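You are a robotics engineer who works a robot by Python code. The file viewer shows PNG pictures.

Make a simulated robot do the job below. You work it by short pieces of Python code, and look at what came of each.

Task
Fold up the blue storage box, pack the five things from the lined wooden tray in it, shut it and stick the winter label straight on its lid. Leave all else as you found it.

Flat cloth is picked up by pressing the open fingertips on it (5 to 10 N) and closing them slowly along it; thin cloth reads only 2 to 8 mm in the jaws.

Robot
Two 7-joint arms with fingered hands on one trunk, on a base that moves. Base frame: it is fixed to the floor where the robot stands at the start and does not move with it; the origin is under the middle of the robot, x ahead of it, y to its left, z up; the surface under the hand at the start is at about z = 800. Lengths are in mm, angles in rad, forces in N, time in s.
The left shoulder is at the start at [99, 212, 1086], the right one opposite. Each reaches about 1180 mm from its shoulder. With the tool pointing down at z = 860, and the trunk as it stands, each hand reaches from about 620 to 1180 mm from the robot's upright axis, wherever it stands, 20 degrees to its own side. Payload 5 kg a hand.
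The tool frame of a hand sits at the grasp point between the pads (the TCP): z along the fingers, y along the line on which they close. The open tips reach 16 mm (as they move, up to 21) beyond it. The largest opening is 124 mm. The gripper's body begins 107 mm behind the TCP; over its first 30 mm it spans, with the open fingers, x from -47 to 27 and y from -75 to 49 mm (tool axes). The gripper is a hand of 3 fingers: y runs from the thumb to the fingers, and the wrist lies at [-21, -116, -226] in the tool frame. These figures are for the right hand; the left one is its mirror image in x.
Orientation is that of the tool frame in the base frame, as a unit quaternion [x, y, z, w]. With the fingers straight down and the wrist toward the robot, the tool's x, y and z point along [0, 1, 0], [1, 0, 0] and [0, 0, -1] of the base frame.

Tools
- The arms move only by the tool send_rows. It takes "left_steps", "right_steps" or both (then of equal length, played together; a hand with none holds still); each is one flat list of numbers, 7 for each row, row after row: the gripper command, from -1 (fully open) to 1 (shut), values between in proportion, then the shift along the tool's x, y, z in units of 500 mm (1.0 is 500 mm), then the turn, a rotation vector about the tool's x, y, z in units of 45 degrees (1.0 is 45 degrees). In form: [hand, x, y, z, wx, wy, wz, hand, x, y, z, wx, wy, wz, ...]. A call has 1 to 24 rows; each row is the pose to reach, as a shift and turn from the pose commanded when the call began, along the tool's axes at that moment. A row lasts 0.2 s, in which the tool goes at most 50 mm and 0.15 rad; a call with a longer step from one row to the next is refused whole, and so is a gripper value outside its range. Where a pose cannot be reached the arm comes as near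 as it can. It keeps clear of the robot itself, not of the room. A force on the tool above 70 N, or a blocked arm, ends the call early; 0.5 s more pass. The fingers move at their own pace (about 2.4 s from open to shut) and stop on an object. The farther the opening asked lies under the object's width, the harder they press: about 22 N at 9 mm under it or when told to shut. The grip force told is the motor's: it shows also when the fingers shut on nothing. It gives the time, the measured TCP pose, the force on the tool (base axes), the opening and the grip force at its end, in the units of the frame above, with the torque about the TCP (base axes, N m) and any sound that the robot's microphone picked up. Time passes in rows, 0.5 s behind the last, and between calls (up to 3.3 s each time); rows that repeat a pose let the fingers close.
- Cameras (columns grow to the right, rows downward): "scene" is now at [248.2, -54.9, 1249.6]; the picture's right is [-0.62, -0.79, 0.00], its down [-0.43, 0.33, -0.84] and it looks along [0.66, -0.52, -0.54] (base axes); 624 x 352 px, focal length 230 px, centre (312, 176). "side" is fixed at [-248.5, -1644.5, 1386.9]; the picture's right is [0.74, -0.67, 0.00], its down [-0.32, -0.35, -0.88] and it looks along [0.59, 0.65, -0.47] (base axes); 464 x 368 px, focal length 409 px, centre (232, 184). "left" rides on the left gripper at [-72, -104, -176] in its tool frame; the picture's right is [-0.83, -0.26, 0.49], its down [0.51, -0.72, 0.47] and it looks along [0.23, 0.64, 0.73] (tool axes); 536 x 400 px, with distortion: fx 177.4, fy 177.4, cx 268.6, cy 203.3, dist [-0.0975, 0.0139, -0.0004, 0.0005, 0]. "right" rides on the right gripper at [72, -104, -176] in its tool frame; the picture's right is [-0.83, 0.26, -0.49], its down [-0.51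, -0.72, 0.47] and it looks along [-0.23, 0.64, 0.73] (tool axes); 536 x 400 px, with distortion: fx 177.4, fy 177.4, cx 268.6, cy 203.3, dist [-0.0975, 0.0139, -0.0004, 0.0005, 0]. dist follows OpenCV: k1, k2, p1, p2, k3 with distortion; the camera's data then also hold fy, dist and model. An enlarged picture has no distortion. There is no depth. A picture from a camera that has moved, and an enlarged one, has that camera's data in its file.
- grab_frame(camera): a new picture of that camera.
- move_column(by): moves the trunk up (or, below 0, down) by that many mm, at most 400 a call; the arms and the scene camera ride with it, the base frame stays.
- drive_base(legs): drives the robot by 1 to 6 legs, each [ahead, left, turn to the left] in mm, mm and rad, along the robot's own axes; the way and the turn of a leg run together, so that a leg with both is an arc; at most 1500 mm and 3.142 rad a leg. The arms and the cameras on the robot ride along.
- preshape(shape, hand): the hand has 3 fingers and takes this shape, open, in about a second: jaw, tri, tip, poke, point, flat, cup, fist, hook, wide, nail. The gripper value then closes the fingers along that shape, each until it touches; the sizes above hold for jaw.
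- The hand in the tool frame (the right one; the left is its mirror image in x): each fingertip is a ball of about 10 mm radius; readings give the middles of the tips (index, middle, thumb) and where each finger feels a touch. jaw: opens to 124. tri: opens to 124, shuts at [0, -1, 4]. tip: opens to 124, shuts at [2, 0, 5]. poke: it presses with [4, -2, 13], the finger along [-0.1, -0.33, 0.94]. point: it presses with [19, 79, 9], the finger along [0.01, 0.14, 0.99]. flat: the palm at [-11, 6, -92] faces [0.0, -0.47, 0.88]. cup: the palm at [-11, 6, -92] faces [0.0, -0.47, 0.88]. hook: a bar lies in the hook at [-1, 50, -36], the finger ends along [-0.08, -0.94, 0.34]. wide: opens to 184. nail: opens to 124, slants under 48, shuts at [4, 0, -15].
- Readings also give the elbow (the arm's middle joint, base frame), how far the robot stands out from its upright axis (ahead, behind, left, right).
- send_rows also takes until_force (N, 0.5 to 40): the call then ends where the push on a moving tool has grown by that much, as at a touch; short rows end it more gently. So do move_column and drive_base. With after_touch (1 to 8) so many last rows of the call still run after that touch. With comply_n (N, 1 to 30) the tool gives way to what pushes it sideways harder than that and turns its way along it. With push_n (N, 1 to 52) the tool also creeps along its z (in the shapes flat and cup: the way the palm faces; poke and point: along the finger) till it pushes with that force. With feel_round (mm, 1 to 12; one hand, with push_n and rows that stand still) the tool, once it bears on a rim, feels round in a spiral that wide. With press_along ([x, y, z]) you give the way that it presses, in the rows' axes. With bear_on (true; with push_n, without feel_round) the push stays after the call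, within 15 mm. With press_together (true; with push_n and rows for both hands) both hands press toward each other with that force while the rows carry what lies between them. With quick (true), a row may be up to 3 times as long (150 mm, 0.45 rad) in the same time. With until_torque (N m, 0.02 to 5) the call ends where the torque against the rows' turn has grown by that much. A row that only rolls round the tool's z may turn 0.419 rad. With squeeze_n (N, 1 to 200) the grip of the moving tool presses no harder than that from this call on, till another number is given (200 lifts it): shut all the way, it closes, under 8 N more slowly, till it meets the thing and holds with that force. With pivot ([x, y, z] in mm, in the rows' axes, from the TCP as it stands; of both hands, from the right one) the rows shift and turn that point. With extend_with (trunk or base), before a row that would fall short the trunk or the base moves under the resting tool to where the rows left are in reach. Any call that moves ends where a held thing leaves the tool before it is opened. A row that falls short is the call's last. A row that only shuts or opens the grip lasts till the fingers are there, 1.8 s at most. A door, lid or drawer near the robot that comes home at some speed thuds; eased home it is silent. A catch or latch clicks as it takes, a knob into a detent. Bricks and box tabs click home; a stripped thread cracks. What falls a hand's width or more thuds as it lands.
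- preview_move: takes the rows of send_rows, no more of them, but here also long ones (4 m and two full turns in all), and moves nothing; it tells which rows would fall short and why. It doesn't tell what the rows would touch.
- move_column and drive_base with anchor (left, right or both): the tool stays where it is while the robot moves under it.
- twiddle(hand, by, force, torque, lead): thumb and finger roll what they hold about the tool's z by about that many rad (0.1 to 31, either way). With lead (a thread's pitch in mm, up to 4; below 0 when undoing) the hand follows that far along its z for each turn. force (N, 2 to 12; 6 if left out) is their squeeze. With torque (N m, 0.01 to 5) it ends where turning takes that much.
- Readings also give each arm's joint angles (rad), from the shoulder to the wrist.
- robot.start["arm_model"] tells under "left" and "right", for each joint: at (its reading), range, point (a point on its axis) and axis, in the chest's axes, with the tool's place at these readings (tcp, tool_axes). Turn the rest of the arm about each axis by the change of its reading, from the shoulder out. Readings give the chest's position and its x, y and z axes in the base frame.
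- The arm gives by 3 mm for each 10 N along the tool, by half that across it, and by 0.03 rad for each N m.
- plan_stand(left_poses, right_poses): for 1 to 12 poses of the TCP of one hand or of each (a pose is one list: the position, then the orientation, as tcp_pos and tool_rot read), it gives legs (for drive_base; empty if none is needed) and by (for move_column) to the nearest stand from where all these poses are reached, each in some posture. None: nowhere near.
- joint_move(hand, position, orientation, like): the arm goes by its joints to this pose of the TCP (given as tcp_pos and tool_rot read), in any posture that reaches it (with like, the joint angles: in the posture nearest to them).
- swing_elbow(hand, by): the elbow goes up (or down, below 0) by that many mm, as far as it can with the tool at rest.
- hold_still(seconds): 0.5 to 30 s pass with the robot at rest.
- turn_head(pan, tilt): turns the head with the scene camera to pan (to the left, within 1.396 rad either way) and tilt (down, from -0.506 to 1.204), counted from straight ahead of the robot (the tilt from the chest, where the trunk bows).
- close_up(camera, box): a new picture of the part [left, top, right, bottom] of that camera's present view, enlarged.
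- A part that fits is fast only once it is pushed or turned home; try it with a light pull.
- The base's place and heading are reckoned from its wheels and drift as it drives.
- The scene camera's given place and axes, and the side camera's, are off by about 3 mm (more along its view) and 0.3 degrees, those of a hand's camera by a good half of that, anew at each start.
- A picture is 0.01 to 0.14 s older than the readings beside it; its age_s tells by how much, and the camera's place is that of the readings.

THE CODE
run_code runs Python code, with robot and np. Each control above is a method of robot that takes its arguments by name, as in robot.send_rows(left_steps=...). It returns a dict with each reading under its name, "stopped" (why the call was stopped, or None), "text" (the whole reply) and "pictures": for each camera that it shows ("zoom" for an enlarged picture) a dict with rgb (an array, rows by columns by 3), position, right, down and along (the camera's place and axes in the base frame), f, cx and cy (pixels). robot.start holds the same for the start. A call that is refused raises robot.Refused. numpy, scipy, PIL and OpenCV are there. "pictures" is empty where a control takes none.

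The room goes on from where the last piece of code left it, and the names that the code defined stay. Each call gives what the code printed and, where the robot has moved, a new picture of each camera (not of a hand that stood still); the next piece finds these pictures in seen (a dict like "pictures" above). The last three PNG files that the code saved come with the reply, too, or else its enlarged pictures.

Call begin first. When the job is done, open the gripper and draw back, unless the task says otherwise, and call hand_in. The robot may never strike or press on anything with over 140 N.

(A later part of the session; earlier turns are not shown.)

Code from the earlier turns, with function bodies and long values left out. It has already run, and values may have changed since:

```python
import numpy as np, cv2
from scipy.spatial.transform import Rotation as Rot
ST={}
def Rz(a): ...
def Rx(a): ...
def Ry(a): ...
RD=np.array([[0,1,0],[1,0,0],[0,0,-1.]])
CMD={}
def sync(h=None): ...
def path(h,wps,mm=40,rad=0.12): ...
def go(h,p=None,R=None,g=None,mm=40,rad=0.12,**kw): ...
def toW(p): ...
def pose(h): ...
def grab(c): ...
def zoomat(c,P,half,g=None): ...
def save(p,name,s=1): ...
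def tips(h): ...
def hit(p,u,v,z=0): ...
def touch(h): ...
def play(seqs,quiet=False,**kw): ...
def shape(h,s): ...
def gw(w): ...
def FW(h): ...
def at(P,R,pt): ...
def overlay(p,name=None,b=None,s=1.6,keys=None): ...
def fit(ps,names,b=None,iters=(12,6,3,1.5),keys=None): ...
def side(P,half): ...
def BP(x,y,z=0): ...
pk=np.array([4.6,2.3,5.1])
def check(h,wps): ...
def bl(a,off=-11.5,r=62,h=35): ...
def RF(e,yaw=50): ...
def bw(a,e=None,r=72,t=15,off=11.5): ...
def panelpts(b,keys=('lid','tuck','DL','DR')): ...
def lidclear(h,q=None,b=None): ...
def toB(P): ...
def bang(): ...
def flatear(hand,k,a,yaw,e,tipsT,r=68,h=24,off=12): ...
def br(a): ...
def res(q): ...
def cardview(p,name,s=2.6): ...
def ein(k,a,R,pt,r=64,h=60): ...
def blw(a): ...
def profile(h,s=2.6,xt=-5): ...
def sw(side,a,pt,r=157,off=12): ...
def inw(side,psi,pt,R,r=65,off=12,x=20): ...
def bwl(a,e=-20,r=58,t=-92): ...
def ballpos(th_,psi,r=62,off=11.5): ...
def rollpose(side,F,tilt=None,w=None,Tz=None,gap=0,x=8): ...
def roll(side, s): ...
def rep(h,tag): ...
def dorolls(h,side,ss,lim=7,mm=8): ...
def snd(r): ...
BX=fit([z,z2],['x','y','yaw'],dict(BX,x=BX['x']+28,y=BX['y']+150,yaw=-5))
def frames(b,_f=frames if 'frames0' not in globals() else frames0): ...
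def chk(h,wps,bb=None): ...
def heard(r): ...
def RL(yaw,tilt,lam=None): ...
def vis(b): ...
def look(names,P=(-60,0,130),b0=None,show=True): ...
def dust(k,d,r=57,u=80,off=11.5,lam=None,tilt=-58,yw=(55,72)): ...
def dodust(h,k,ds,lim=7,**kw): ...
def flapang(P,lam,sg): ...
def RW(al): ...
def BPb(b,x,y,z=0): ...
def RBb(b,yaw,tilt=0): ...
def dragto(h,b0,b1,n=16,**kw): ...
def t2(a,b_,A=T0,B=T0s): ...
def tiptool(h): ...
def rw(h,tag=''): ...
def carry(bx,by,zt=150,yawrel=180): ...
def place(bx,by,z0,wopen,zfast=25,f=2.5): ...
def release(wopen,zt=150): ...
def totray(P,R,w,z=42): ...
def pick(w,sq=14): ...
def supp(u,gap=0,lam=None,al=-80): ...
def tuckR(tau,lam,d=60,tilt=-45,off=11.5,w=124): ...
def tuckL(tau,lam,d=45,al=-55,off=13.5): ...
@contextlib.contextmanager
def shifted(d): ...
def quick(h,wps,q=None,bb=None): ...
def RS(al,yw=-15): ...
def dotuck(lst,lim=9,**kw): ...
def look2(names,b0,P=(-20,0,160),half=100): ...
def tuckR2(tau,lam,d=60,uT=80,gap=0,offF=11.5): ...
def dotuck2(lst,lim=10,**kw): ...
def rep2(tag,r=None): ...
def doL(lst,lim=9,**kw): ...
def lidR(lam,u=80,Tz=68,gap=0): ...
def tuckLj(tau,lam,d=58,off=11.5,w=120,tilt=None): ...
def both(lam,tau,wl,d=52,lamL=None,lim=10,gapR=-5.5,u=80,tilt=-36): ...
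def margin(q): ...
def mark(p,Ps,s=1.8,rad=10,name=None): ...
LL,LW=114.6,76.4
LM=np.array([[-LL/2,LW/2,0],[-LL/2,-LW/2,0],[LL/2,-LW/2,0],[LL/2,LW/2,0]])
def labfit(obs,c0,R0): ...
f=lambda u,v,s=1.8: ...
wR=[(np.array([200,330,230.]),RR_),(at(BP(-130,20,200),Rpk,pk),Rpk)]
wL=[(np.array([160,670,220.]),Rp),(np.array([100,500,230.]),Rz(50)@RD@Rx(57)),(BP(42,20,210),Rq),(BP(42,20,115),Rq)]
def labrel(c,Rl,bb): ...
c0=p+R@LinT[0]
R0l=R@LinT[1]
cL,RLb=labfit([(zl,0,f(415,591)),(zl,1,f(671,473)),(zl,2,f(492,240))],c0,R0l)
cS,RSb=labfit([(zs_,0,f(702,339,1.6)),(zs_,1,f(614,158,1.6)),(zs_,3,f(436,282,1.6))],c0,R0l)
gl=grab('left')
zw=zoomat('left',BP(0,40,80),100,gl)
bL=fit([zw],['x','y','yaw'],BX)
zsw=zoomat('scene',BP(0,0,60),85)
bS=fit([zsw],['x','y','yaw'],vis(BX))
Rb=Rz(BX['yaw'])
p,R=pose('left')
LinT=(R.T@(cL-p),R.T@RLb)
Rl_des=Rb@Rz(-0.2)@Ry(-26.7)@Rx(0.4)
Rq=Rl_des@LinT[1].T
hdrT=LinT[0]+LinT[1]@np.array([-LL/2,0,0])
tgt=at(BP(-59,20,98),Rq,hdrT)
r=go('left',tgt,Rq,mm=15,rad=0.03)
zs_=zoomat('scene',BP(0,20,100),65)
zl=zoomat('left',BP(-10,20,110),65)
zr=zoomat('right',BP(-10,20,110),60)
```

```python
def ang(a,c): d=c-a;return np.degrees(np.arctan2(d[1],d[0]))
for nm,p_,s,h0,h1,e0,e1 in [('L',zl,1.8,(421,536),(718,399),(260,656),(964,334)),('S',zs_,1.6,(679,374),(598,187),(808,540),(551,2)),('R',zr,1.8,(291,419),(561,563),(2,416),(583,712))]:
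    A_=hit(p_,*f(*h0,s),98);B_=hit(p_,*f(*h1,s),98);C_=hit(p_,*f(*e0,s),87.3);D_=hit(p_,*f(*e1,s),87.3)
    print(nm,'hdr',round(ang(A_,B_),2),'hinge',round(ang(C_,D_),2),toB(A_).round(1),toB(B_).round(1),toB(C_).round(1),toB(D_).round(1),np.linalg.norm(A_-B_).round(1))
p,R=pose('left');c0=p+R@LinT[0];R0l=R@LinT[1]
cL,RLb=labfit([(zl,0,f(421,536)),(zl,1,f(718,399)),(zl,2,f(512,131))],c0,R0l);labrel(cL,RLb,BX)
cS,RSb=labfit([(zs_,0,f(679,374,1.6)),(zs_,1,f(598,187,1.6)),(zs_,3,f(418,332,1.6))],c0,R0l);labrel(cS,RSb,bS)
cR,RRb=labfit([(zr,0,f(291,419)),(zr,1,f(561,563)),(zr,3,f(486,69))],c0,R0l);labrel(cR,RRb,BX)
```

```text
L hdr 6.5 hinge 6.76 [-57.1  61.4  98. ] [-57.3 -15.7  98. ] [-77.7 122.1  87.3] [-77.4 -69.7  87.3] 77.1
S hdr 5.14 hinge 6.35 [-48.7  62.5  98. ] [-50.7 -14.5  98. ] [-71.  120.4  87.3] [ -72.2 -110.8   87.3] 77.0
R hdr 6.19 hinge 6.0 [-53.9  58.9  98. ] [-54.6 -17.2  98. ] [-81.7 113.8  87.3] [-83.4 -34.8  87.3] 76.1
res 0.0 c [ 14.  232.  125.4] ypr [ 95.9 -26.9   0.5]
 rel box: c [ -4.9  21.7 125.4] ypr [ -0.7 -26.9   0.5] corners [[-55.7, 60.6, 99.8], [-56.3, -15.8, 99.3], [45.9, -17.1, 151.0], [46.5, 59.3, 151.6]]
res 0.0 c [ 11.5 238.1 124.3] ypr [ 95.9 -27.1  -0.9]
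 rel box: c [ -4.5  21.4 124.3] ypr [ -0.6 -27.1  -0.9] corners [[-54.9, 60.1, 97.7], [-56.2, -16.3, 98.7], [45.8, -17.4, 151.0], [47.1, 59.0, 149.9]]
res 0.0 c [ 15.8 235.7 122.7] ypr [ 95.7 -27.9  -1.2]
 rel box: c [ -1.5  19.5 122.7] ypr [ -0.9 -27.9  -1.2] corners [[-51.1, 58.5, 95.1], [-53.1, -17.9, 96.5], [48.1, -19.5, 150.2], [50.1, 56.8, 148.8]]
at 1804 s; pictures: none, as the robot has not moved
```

```python
p,R=CMD['left'];H0=p+R@hdrT
Rq2=Rz(0.5)@R;pA=at(H0+Rb@np.array([-2.7,-1.2,0]),Rq2,hdrT)
go('left',pA+[0,0,-4],Rq2,mm=3,quiet=True);rep('left','A')
for dx,dz in ((0,-12),(3,-19),(5.5,-26),(7,-31)):
    r=go('left',pA+Rb@np.array([dx,0,dz]),mm=2.5,quiet=True);rep('left',(dx,dz));print(heard(r),r['stopped'])
    if np.linalg.norm(FW('left'))>3 or r['stopped']: break
zs_=zoomat('scene',BP(0,20,100),65);save(zs_,'a.png',1.6)
zl=zoomat('left',BP(-10,20,100),65);save(zl,'b.png',1.8)
zq=side(BP(20,20,100),28);save(zq,'c.png',1.8)
```

```text
A F [-0.1 -0.3  0.6] w 0.5 tips [[36.0, 6.0, 135.0], [35.0, 30.0, 134.0], [27.0, 18.0, 149.0]] touch [[31.0, 6.0, 141.0], [32.0, 32.0, 140.0], [30.0, 18.0, 141.0]]
(0, -12) F [ 0.6  0.1 -0.1] w 0.5 tips [[36.0, 5.0, 126.0], [36.0, 30.0, 126.0], [28.0, 17.0, 140.0]] touch [[32.0, 6.0, 133.0], [32.0, 30.0, 132.0], [32.0, 17.0, 132.0]]
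[] None
(3, -19) F [-0.5 -0.5  0. ] w 0.5 tips [[38.0, 4.0, 120.0], [37.0, 28.0, 119.0], [30.0, 16.0, 134.0]] touch [[35.0, 4.0, 127.0], [35.0, 28.0, 127.0], [33.0, 16.0, 127.0]]
[] None
(5.5, -26) F [ 0.1 -0.5 -1.4] w 0.5 tips [[41.0, 5.0, 112.0], [41.0, 30.0, 112.0], [34.0, 18.0, 126.0]] touch [[38.0, 6.0, 119.0], [39.0, 31.0, 119.0], [36.0, 18.0, 118.0]]
[] None
(7, -31) F [ 0.1  0.8 -0.3] w 0.5 tips [[43.0, 5.0, 107.0], [43.0, 30.0, 107.0], [35.0, 18.0, 122.0]] touch [[41.0, 5.0, 115.0], [41.0, 30.0, 115.0], [38.0, 18.0, 114.0]]
[] None
at 1809 s; pictures: scene, left, side, a.png, b.png, c.png
```

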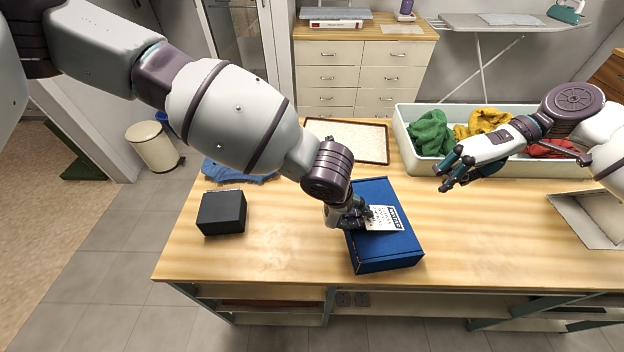

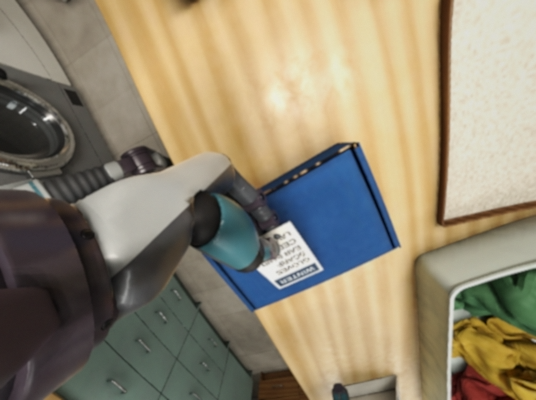

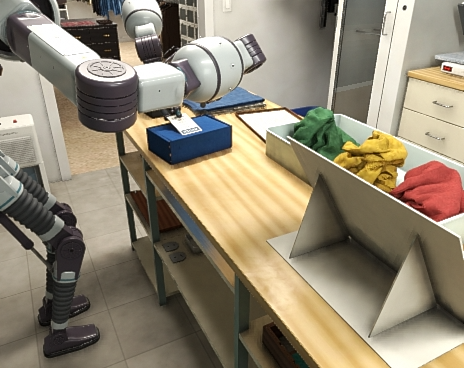

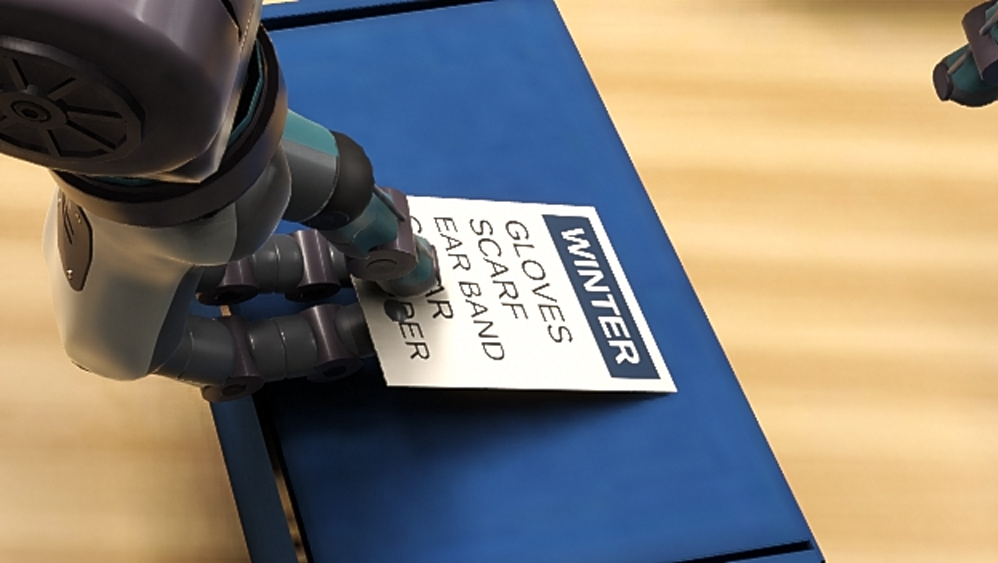

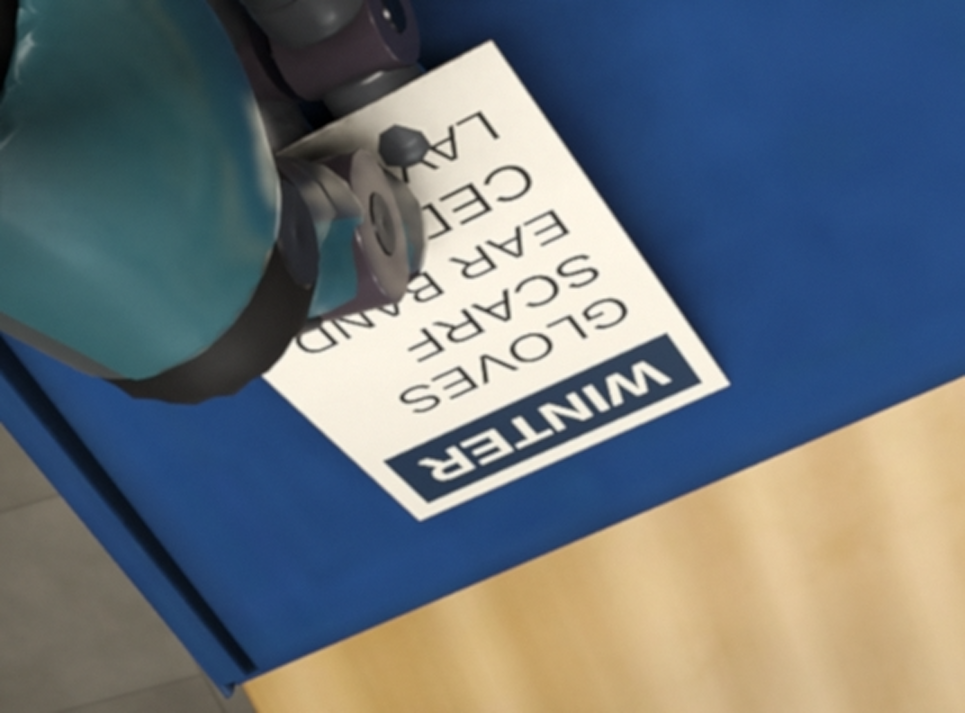

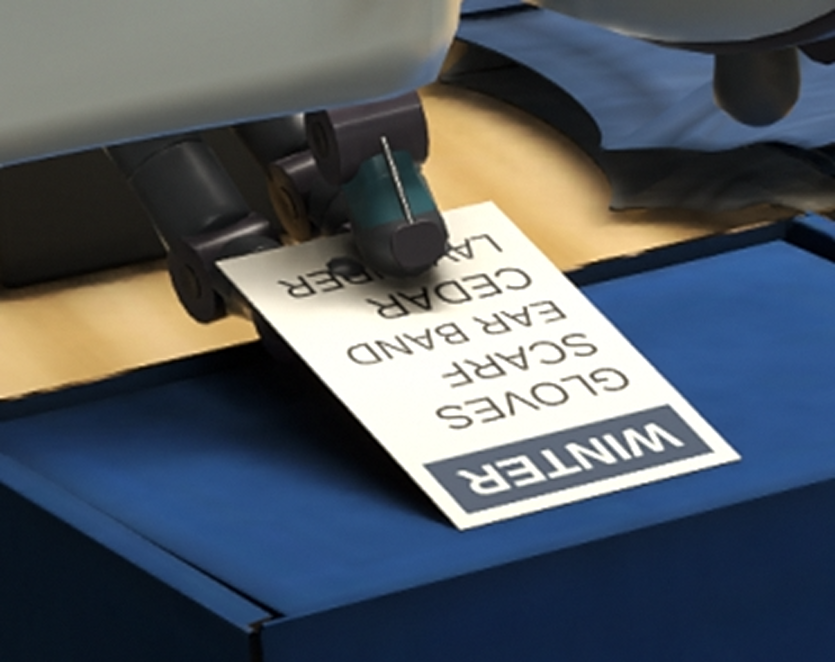

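```python
for nm,p_,s,h0,h1,e0,e1 in [('L',zl,1.8,(420,521),(730,384),(246,681),(964,375)),('S',zs_,1.6,(677,392),(595,207),(811,541),(554,2)),('Q',zq,1.8,(461,531),(741,459),(270,619),(834,471))]:
    A_=hit(p_,*f(*h0,s),87);B_=hit(p_,*f(*h1,s),87);C_=hit(p_,*f(*e0,s),87.3);D_=hit(p_,*f(*e1,s),87.3)
    print(nm,'hdr',round(ang(A_,B_),2),'hinge',round(ang(C_,D_),2),toB(A_).round(1),toB(B_).round(1),toB(C_).round(1),toB(D_).round(1),np.linalg.norm(A_-B_).round(1))
Rpk=Rb@RD@Rx(-19)
wR=[(at(BP(-75,20,150),Rpk,pk),Rpk),(at(BP(-50,20,115),Rpk,pk),Rpk)]
chk('right',wR)
r=play({'right':path('right',wR,mm=15)});print(r['stopped']);rep('right','')
zs_=zoomat('scene',BP(-10,20,110),65);save(zs_,'a.png',1.6)
zl=zoomat('left',BP(-30,20,100),65);mark(zl,tips('right')[:1],name='b.png')
```

```text
L hdr 6.84 hinge 6.88 [-55.6  58.6  87. ] [-55.4 -17.   87. ] [-77.  118.9  87.3] [-76.3 -59.8  87.3] 75.6
S hdr 5.89 hinge 6.28 [-50.8  63.7  87. ] [-51.8 -12.7  87. ] [-71.6 120.7  87.3] [ -73.1 -110.4   87.3] 76.5
Q hdr 6.64 hinge 6.8 [-57.3  62.7  87. ] [-57.3 -13.   87. ] [-77.9 123.8  87.3] [-77.5 -25.3  87.3] 75.8
[ 29. 159. 154.] err 0 {'stand': 194, 'bin': 153, 'table': 257, 'disp': 605} {'upper': 393, 'fore': 232, 'wrist': 256, 'palm': 135, 'cam': 228} [ 1.01  1.19 -0.73  1.9   2.18 -1.24 -1.32]
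[ 26. 184. 119.] err 0 {'stand': 201, 'bin': 132, 'table': 222, 'disp': 569} {'upper': 381, 'fore': 189, 'wrist': 213, 'palm': 98, 'cam': 185} [ 0.98  1.15 -0.76  1.9   2.13 -1.19 -1.32]
R [ 25.8 182.5 120.3] F [0.6 0.2 0. ] w 0.0 gf 0.1 touch None
None
 F [0.6 0.2 0. ] w 0.0 tips [[-53.0, 20.0, 117.0], [-77.0, 3.0, 172.0], [-76.0, 23.0, 166.0]] touch []
at 1811 s; pictures: scene, right, side, a.png, b.png
```

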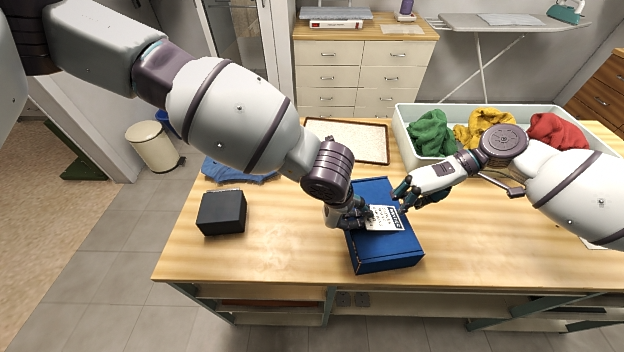

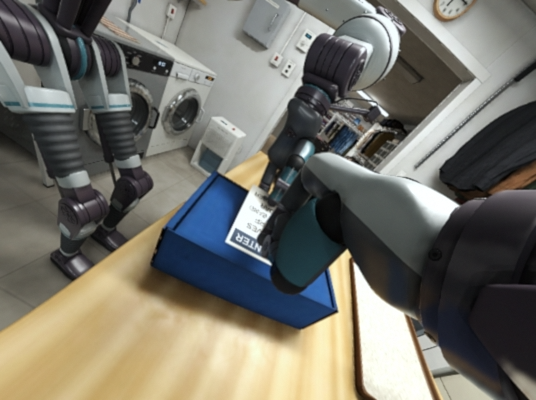

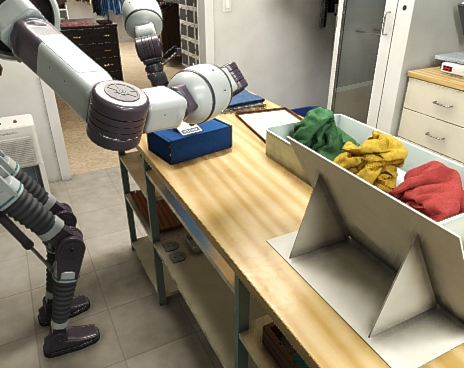

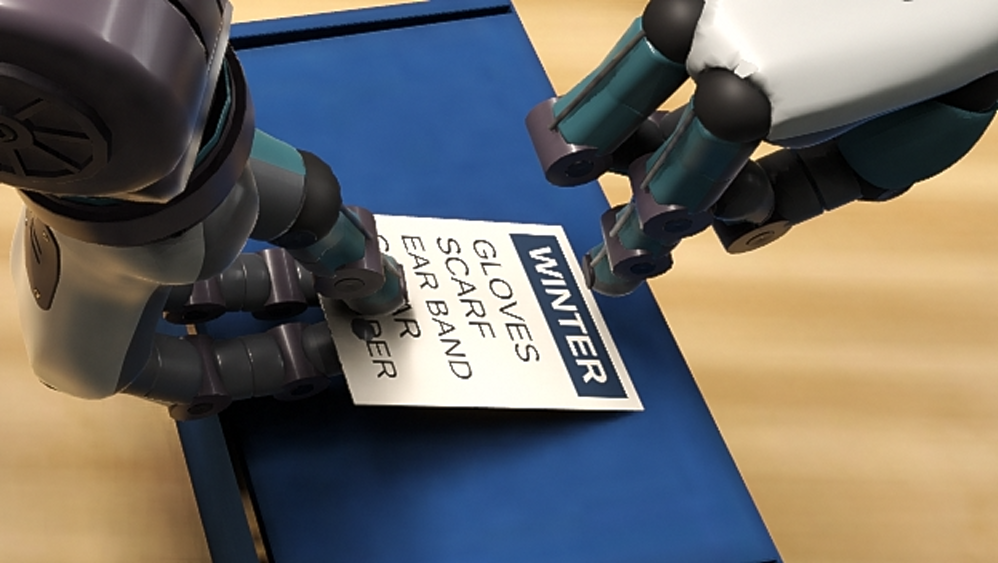

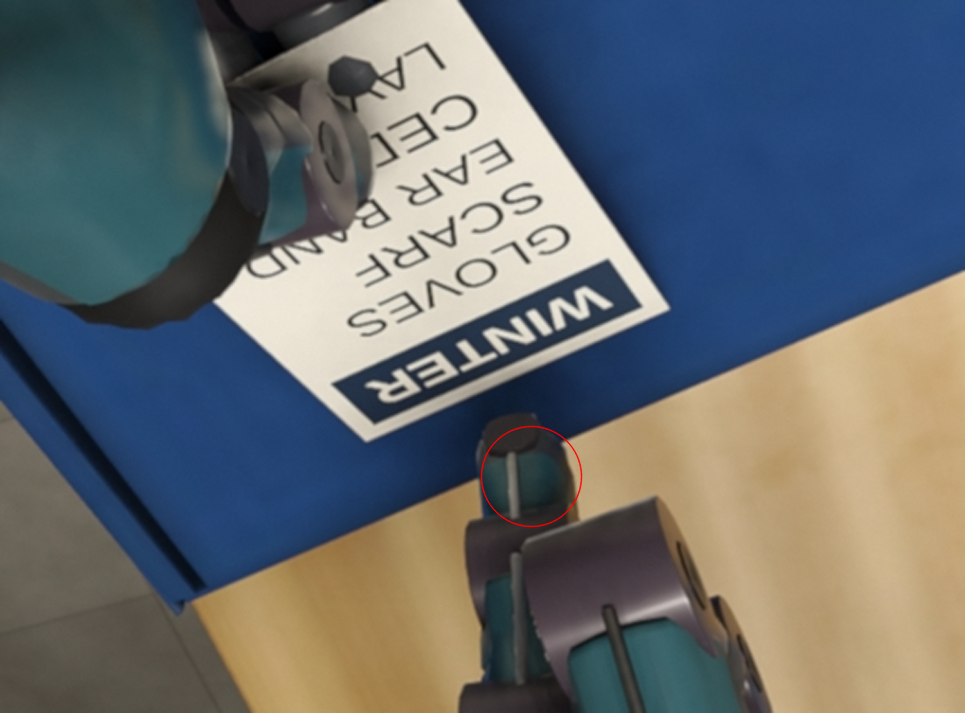

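```python
Rpk=Rb@RD@Rx(-30)
go('right',at(BP(-49,19,106),Rpk,pk),Rpk,mm=5,rad=0.06,quiet=True);rep('right','')
r=go('right',at(BP(-49,19,96),Rpk,pk),mm=1.5,until_force=1.5,quiet=True);rep('right','');print(r['stopped'],heard(r))
r=play({'right':[CMD['right']]*6},push_n=2.5,bear_on=True,quiet=True);rep('right','');print(r['stopped'],heard(r));rep('left','')
zs_=zoomat('scene',BP(-10,20,100),55);save(zs_,'a.png',1.6)
zl=zoomat('left',BP(-30,20,100),65);mark(zl,tips('right')[:1],name='b.png')
```

```text
F [1.3 0.4 0.3] w 0.0 tips [[-49.0, 19.0, 106.0], [-83.0, 1.0, 155.0], [-81.0, 22.0, 150.0]] touch []
 F [-0.3  0.   0.1] w 0.0 tips [[-49.0, 20.0, 98.0], [-84.0, 2.0, 147.0], [-82.0, 22.0, 142.0]] touch [[-40.0, 23.0, 92.0], None, None]
stopped in row 7 (right hand): the force on the tool changed by as much as was asked; the commanded pose now lies on the row's line, as far along as the tool got []
 F [-0.1 -0.2  2.4] w 0.0 tips [[-51.0, 18.0, 97.0], [-84.0, 1.0, 147.0], [-83.0, 23.0, 141.0]] touch [[-40.0, 21.0, 91.0], None, None]
None []
 F [-0.   0.2  0. ] w 0.5 tips [[43.0, 5.0, 107.0], [43.0, 30.0, 107.0], [35.0, 18.0, 122.0]] touch [[41.0, 6.0, 115.0], [40.0, 31.0, 115.0], [38.0, 17.0, 114.0]]
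at 1816 s; pictures: scene, right, side, a.png, b.png
```

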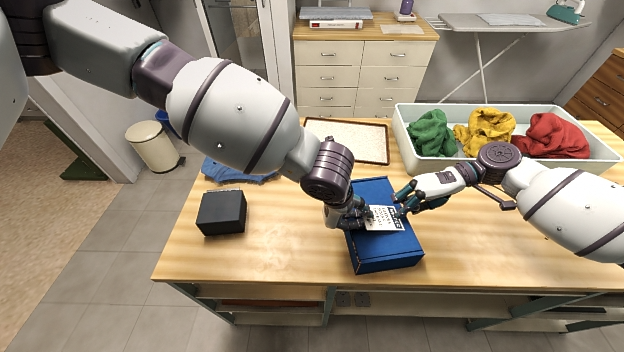

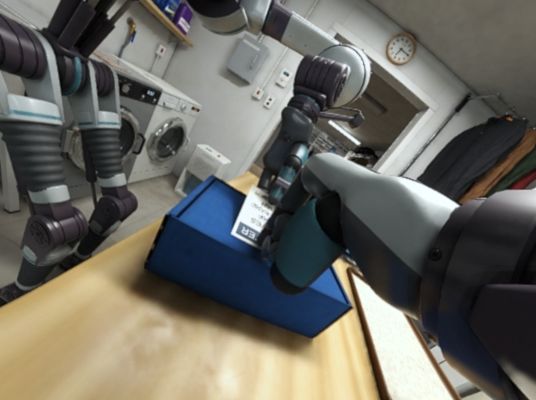

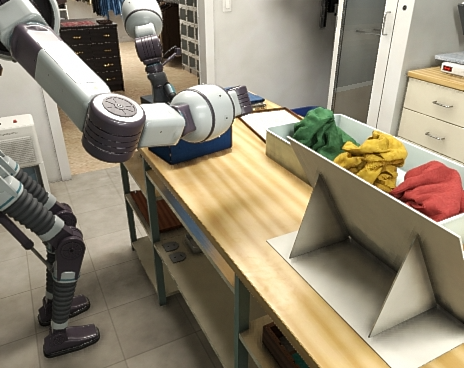

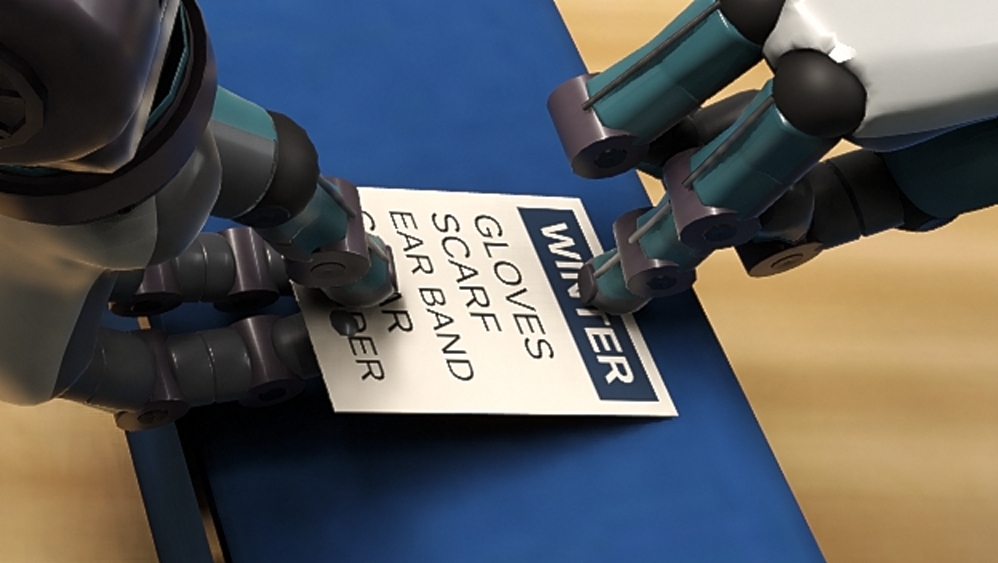

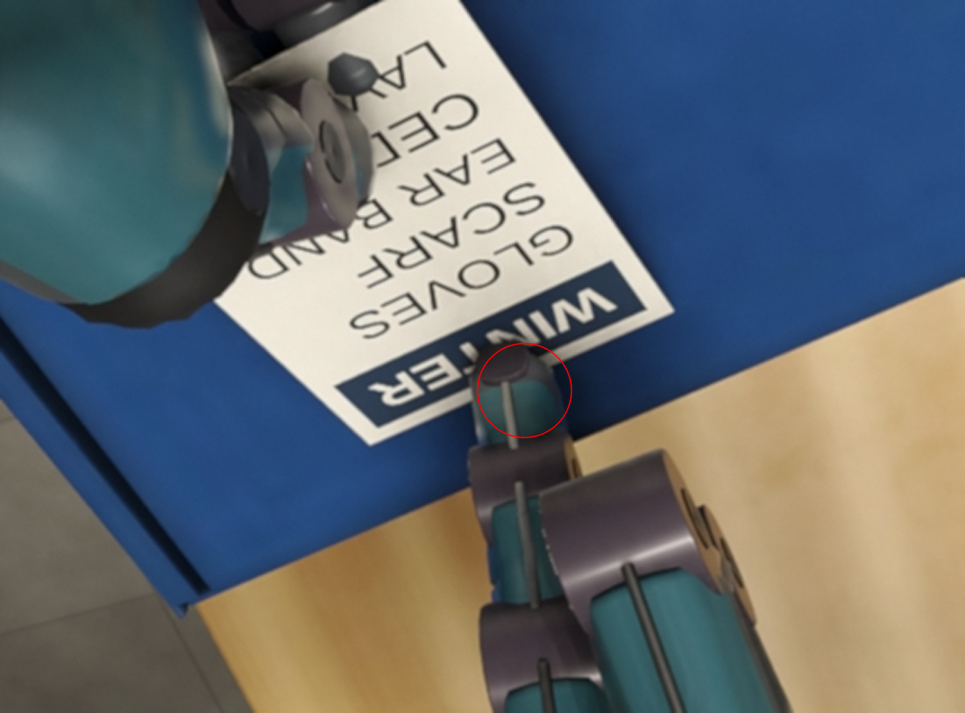

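```python
p,R=CMD['left'];yv=R[:,1]
seq=[(p-yv*1.0,R,gw(14)),(p-yv*3.5,R,gw(14)),(p-yv*5,R,gw(14)),(p-yv*5,R,gw(14))]
r=play({'left':seq},quiet=True);rep('left','open');rep('right','');print(r['stopped'],heard(r))
zs_=zoomat('scene',BP(-10,20,100),55);save(zs_,'a.png',1.6)
p,R=CMD['left']
r=go('left',p+Rb@np.array([10,0,0]),mm=2,quiet=True);rep('left','10');rep('right','');print(r['stopped'],heard(r))
zs_=zoomat('scene',BP(-10,20,100),55);save(zs_,'b.png',1.6)
```

```text
open F [ 0.1 -0.9 -0.4] w 13.1 tips [[45.0, 6.0, 103.0], [43.0, 30.0, 103.0], [26.0, 17.0, 132.0]] touch []
 F [-0.5 -0.8  0.3] w 0.0 tips [[-51.0, 17.0, 98.0], [-85.0, 1.0, 148.0], [-81.0, 23.0, 142.0]] touch [[-42.0, 22.0, 90.0], None, None]
None []
10 F [-0.9 -0.2 -0.7] w 12.0 tips [[55.0, 5.0, 104.0], [53.0, 29.0, 104.0], [36.0, 18.0, 133.0]] touch []
 F [-0.   0.2  1.8] w 0.0 tips [[-50.0, 19.0, 97.0], [-83.0, 2.0, 147.0], [-80.0, 24.0, 141.0]] touch [[-41.0, 23.0, 89.0], None, None]
None []
at 1819 s; pictures: scene, left, side, a.png, b.png
```

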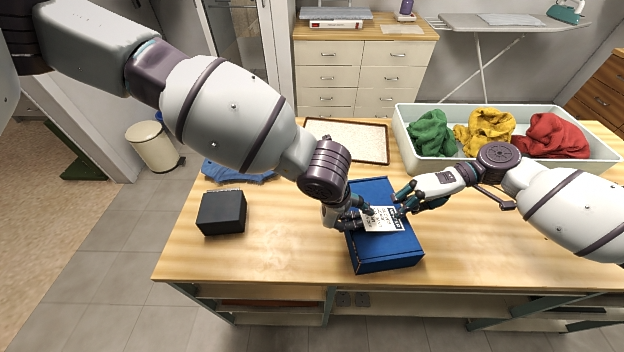

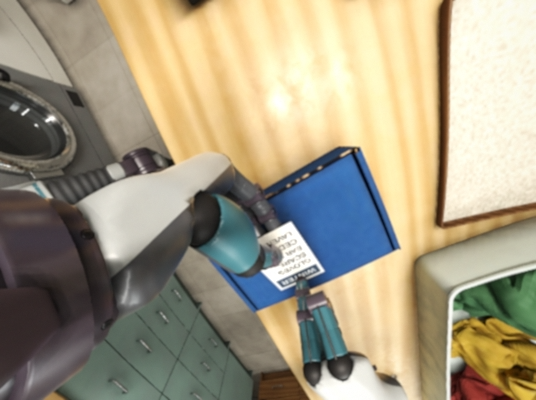

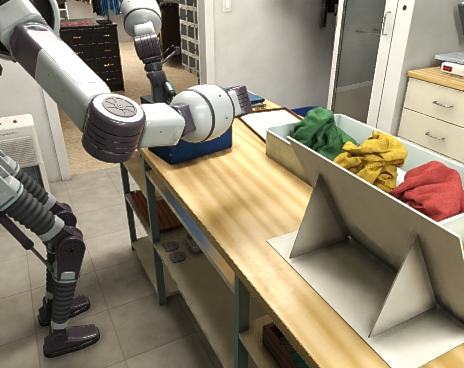

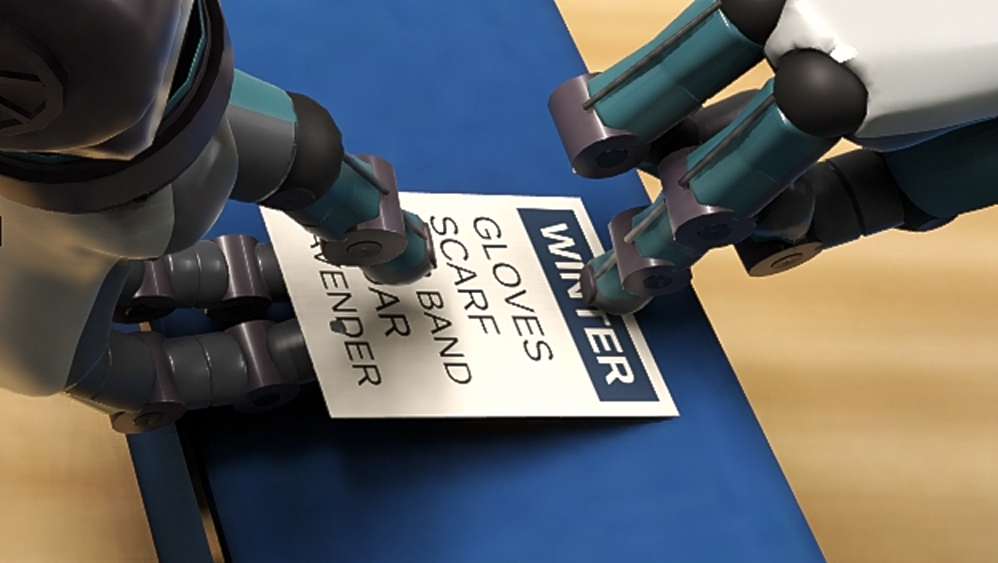

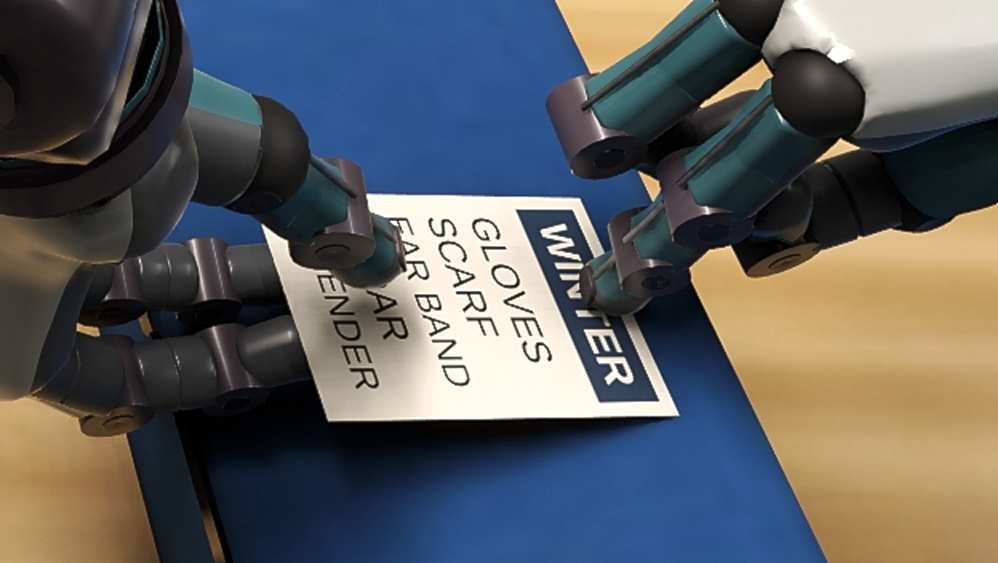

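```python
p,R=CMD['left']
r=go('left',p+Rb@np.array([9,0,-1]),mm=1.5,quiet=True);rep('left','19');rep('right','');print(r['stopped'],heard(r))
zs_=zoomat('scene',BP(-10,20,100),55);save(zs_,'a.png',1.6)
r=go('left',p+Rb@np.array([22,0,0]),mm=2,quiet=True);rep('left','32');rep('right','');print(r['stopped'],heard(r))
zs_=zoomat('scene',BP(-10,20,100),55);save(zs_,'b.png',1.6)
```

```text
19 F [ 0.4 -0.7  1.8] w 12.0 tips [[65.0, 5.0, 102.0], [63.0, 29.0, 102.0], [46.0, 17.0, 131.0]] touch [None, [86.0, 29.0, 84.0], None]
 F [ 0.  -0.1  0.5] w 0.0 tips [[-52.0, 21.0, 95.0], [-85.0, 3.0, 145.0], [-82.0, 25.0, 139.0]] touch [[-45.0, 23.0, 87.0], None, None]
None []
32 F [0.5 0.2 0.2] w 12.1 tips [[78.0, 5.0, 104.0], [76.0, 30.0, 105.0], [59.0, 17.0, 134.0]] touch []
 F [0.1 0.7 2.3] w 0.0 tips [[-51.0, 18.0, 94.0], [-84.0, 1.0, 143.0], [-81.0, 23.0, 138.0]] touch [[-50.0, 18.0, 85.0], None, None]
None []
at 1823 s; pictures: scene, right, left, side, a.png, b.png
```

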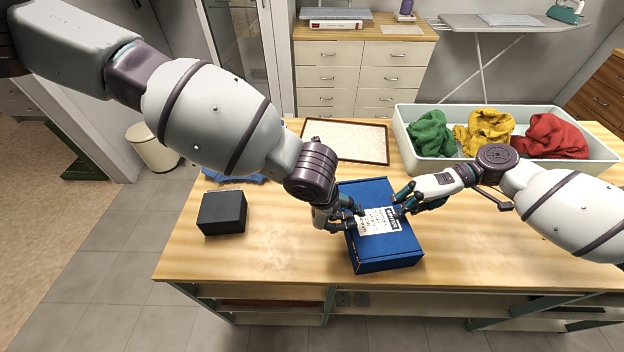

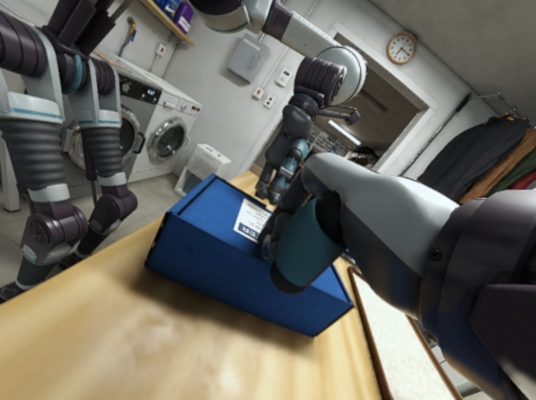

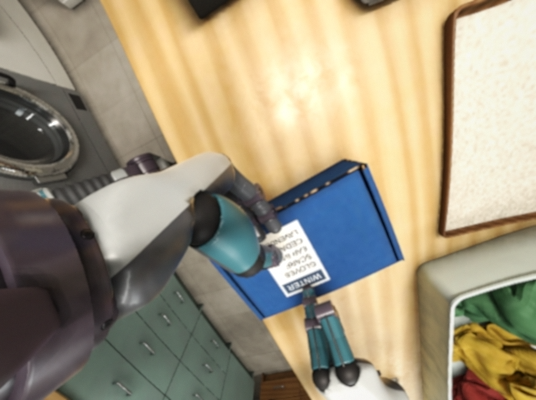

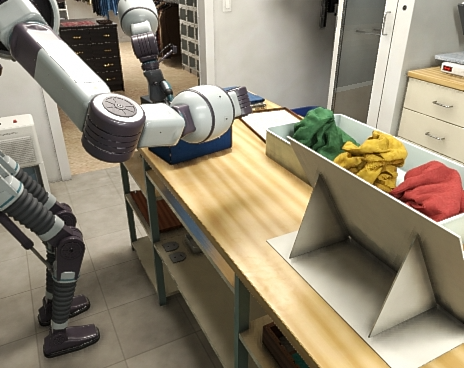

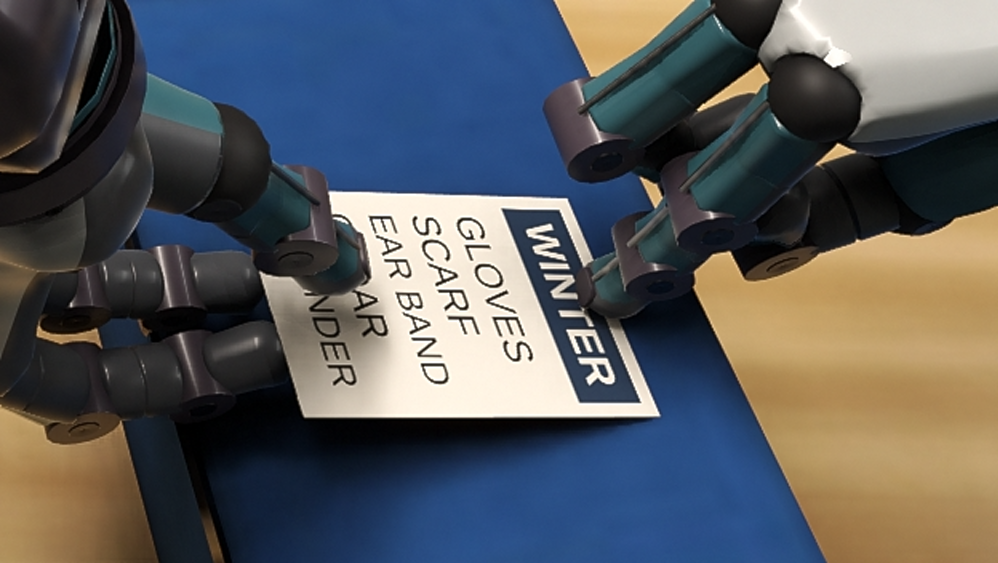

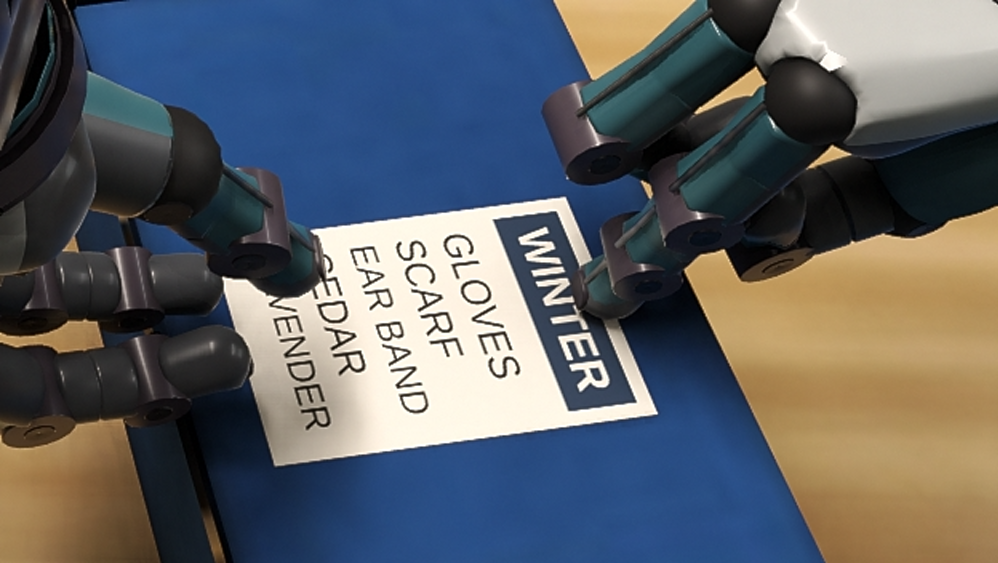

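```python
p,R=CMD['left']
r=go('left',p+Rb@np.array([15,0,25]),mm=8,quiet=True)
r=go('left',p+Rb@np.array([45,0,90]),g=gw(30),mm=20);rep('right','')
zs_=zoomat('scene',BP(0,10,85),65);save(zs_,'a.png',1.6)
zl=zoomat('left',BP(0,0,85),60);save(zl,'b.png',1.8)
```

```text
L [  6.5 354.4 210.1] F [-0.2 -0.5  0.4] w 28.2 gf 0.0 touch None
 F [-0.1 -0.3  1.2] w 0.0 tips [[-49.0, 20.0, 95.0], [-84.0, 1.0, 144.0], [-80.0, 23.0, 139.0]] touch [[-50.0, 19.0, 87.0], None, None]
at 1827 s; pictures: scene, left, side, a.png, b.png
```

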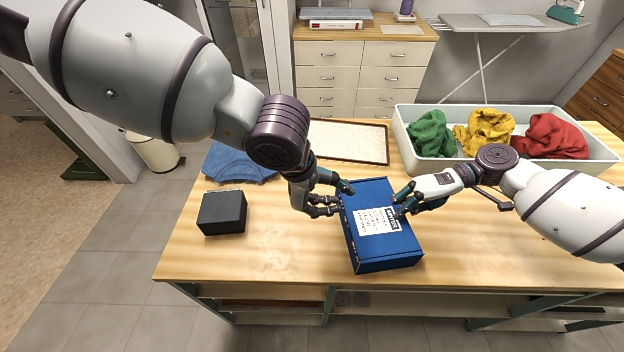

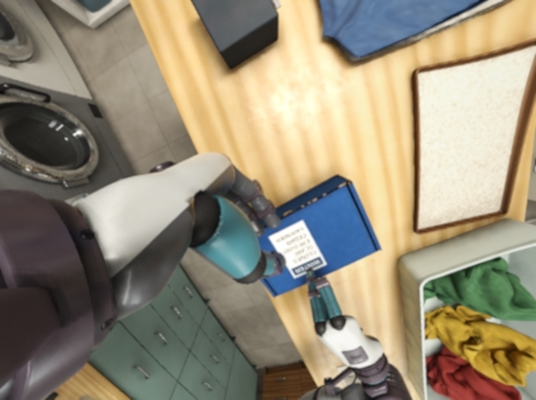

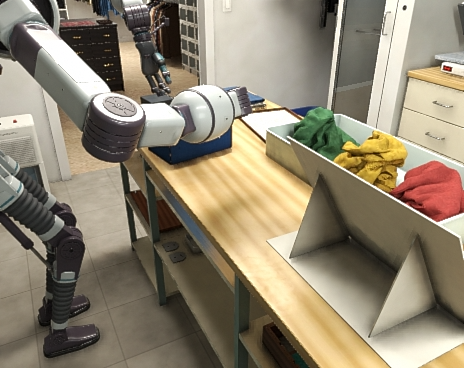

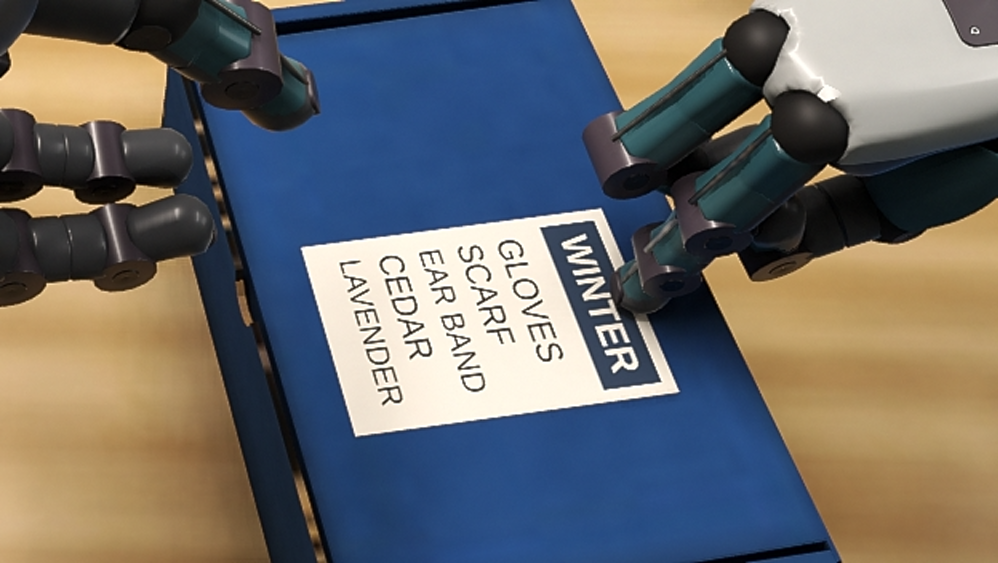

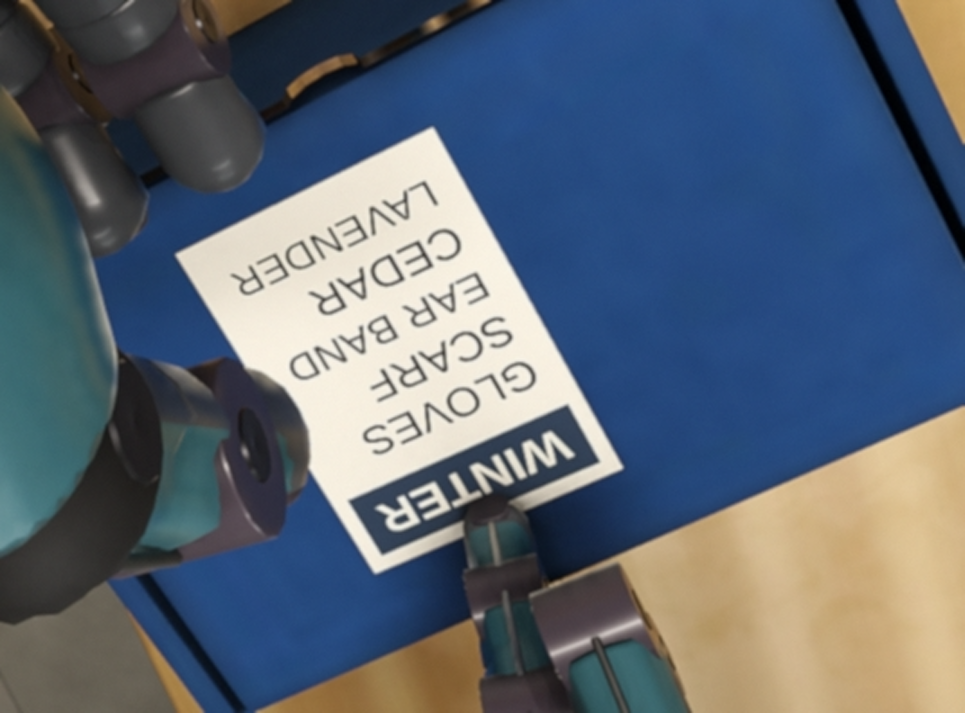

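```python
def hitlid(p,u,v):
    z_=85
    for _ in range(4):
        P_=hit(p,u,v,z_);z_=np.interp(toB(P_)[0],[-81,78],[87.3,81.5])
    return P_
def labcheck(p_,s,cs,e0,e1):
    Cc=[hitlid(p_,*f(*c,s)) for c in cs];h_=ang(hit(p_,*f(*e0,s),87.3),hit(p_,*f(*e1,s),87.3))
    print('edges vs hinge',np.round([ang(Cc[0],Cc[1])-h_,ang(Cc[3],Cc[2])-h_,ang(Cc[0],Cc[3])-90-h_,ang(Cc[1],Cc[2])-90-h_],2),'corners',[toB(c).round(1)[:2].tolist() for c in Cc],'hinge x',toB(hit(p_,*f(*e0,s),87.3)).round(1))
labcheck(zs_,1.6,[(680,392),(601,208),(302,247),(356,436)],(830,541),(569,2))
labcheck(zl,1.8,[(377,574),(624,467),(433,126),(175,255)],(256,711),(964,405))
```

```text
edges vs hinge [-1.15 -1.42 -1.41 -1.35] corners [[-46.5, 62.1], [-47.9, -14.5], [66.0, -17.0], [67.8, 59.4]] hinge x [-72.5 120.7  87.3]
edges vs hinge [-0.72 -0.87 -0.91 -1.14] corners [[-55.2, 57.6], [-56.1, -18.9], [58.5, -21.2], [59.7, 55.7]] hinge x [-81.2 112.8  87.3]
at 1827 s; pictures: none, as the robot has not moved
```

```python
go('left',CMD['left'][0]+Rb@np.array([70,0,20]),mm=25,quiet=True)
r=play({'right':[CMD['right']]*10},push_n=8,quiet=True);rep('right','hdr');print(r['stopped'],heard(r))
Rpk=Rb@RD@Rx(-20)
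def dab(x,y,n=8):
    zl_=np.interp(x,[-81,78],[87.0,81.5])+9
    sync('right');p_,R_=CMD['right']
    play({'right':path('right',[(p_+[0,0,11],R_)],mm=6)+[(p_+[0,0,11],R_)]},quiet=True)
    play({'right':path('right',[(at(BP(x,y,zl_+9),Rpk,pk),Rpk)],mm=15,rad=0.06)},quiet=True)
    r=go('right',at(BP(x,y,zl_-4),Rpk,pk),mm=3,until_force=2.5,quiet=True)
    r=play({'right':[CMD['right']]*10},push_n=n,quiet=True)
    t=(touch('right') or [None])[0]
    print((x,y),'F',FW('right').round(1),None if t is None else toB(t).round(1),r['stopped'],heard(r))
dab(2,19);dab(48,18)
zs_=zoomat('scene',BP(0,10,85),65);save(zs_,'a.png',1.6)
```

```text
hdr F [-0.1 -1.2  7. ] w 0.0 tips [[-49.0, 19.0, 93.0], [-84.0, 1.0, 141.0], [-81.0, 23.0, 136.0]] touch [[-45.0, 21.0, 85.0], None, None]
None []
(2, 19) F [ 0.1 -0.1  7.1] [ 7.3 23.  84.1] None []
(48, 18) F [-0.9  0.3  7.3] [55.6 21.6 82.1] None []
at 1843 s; pictures: scene, right, left, side, a.png
```

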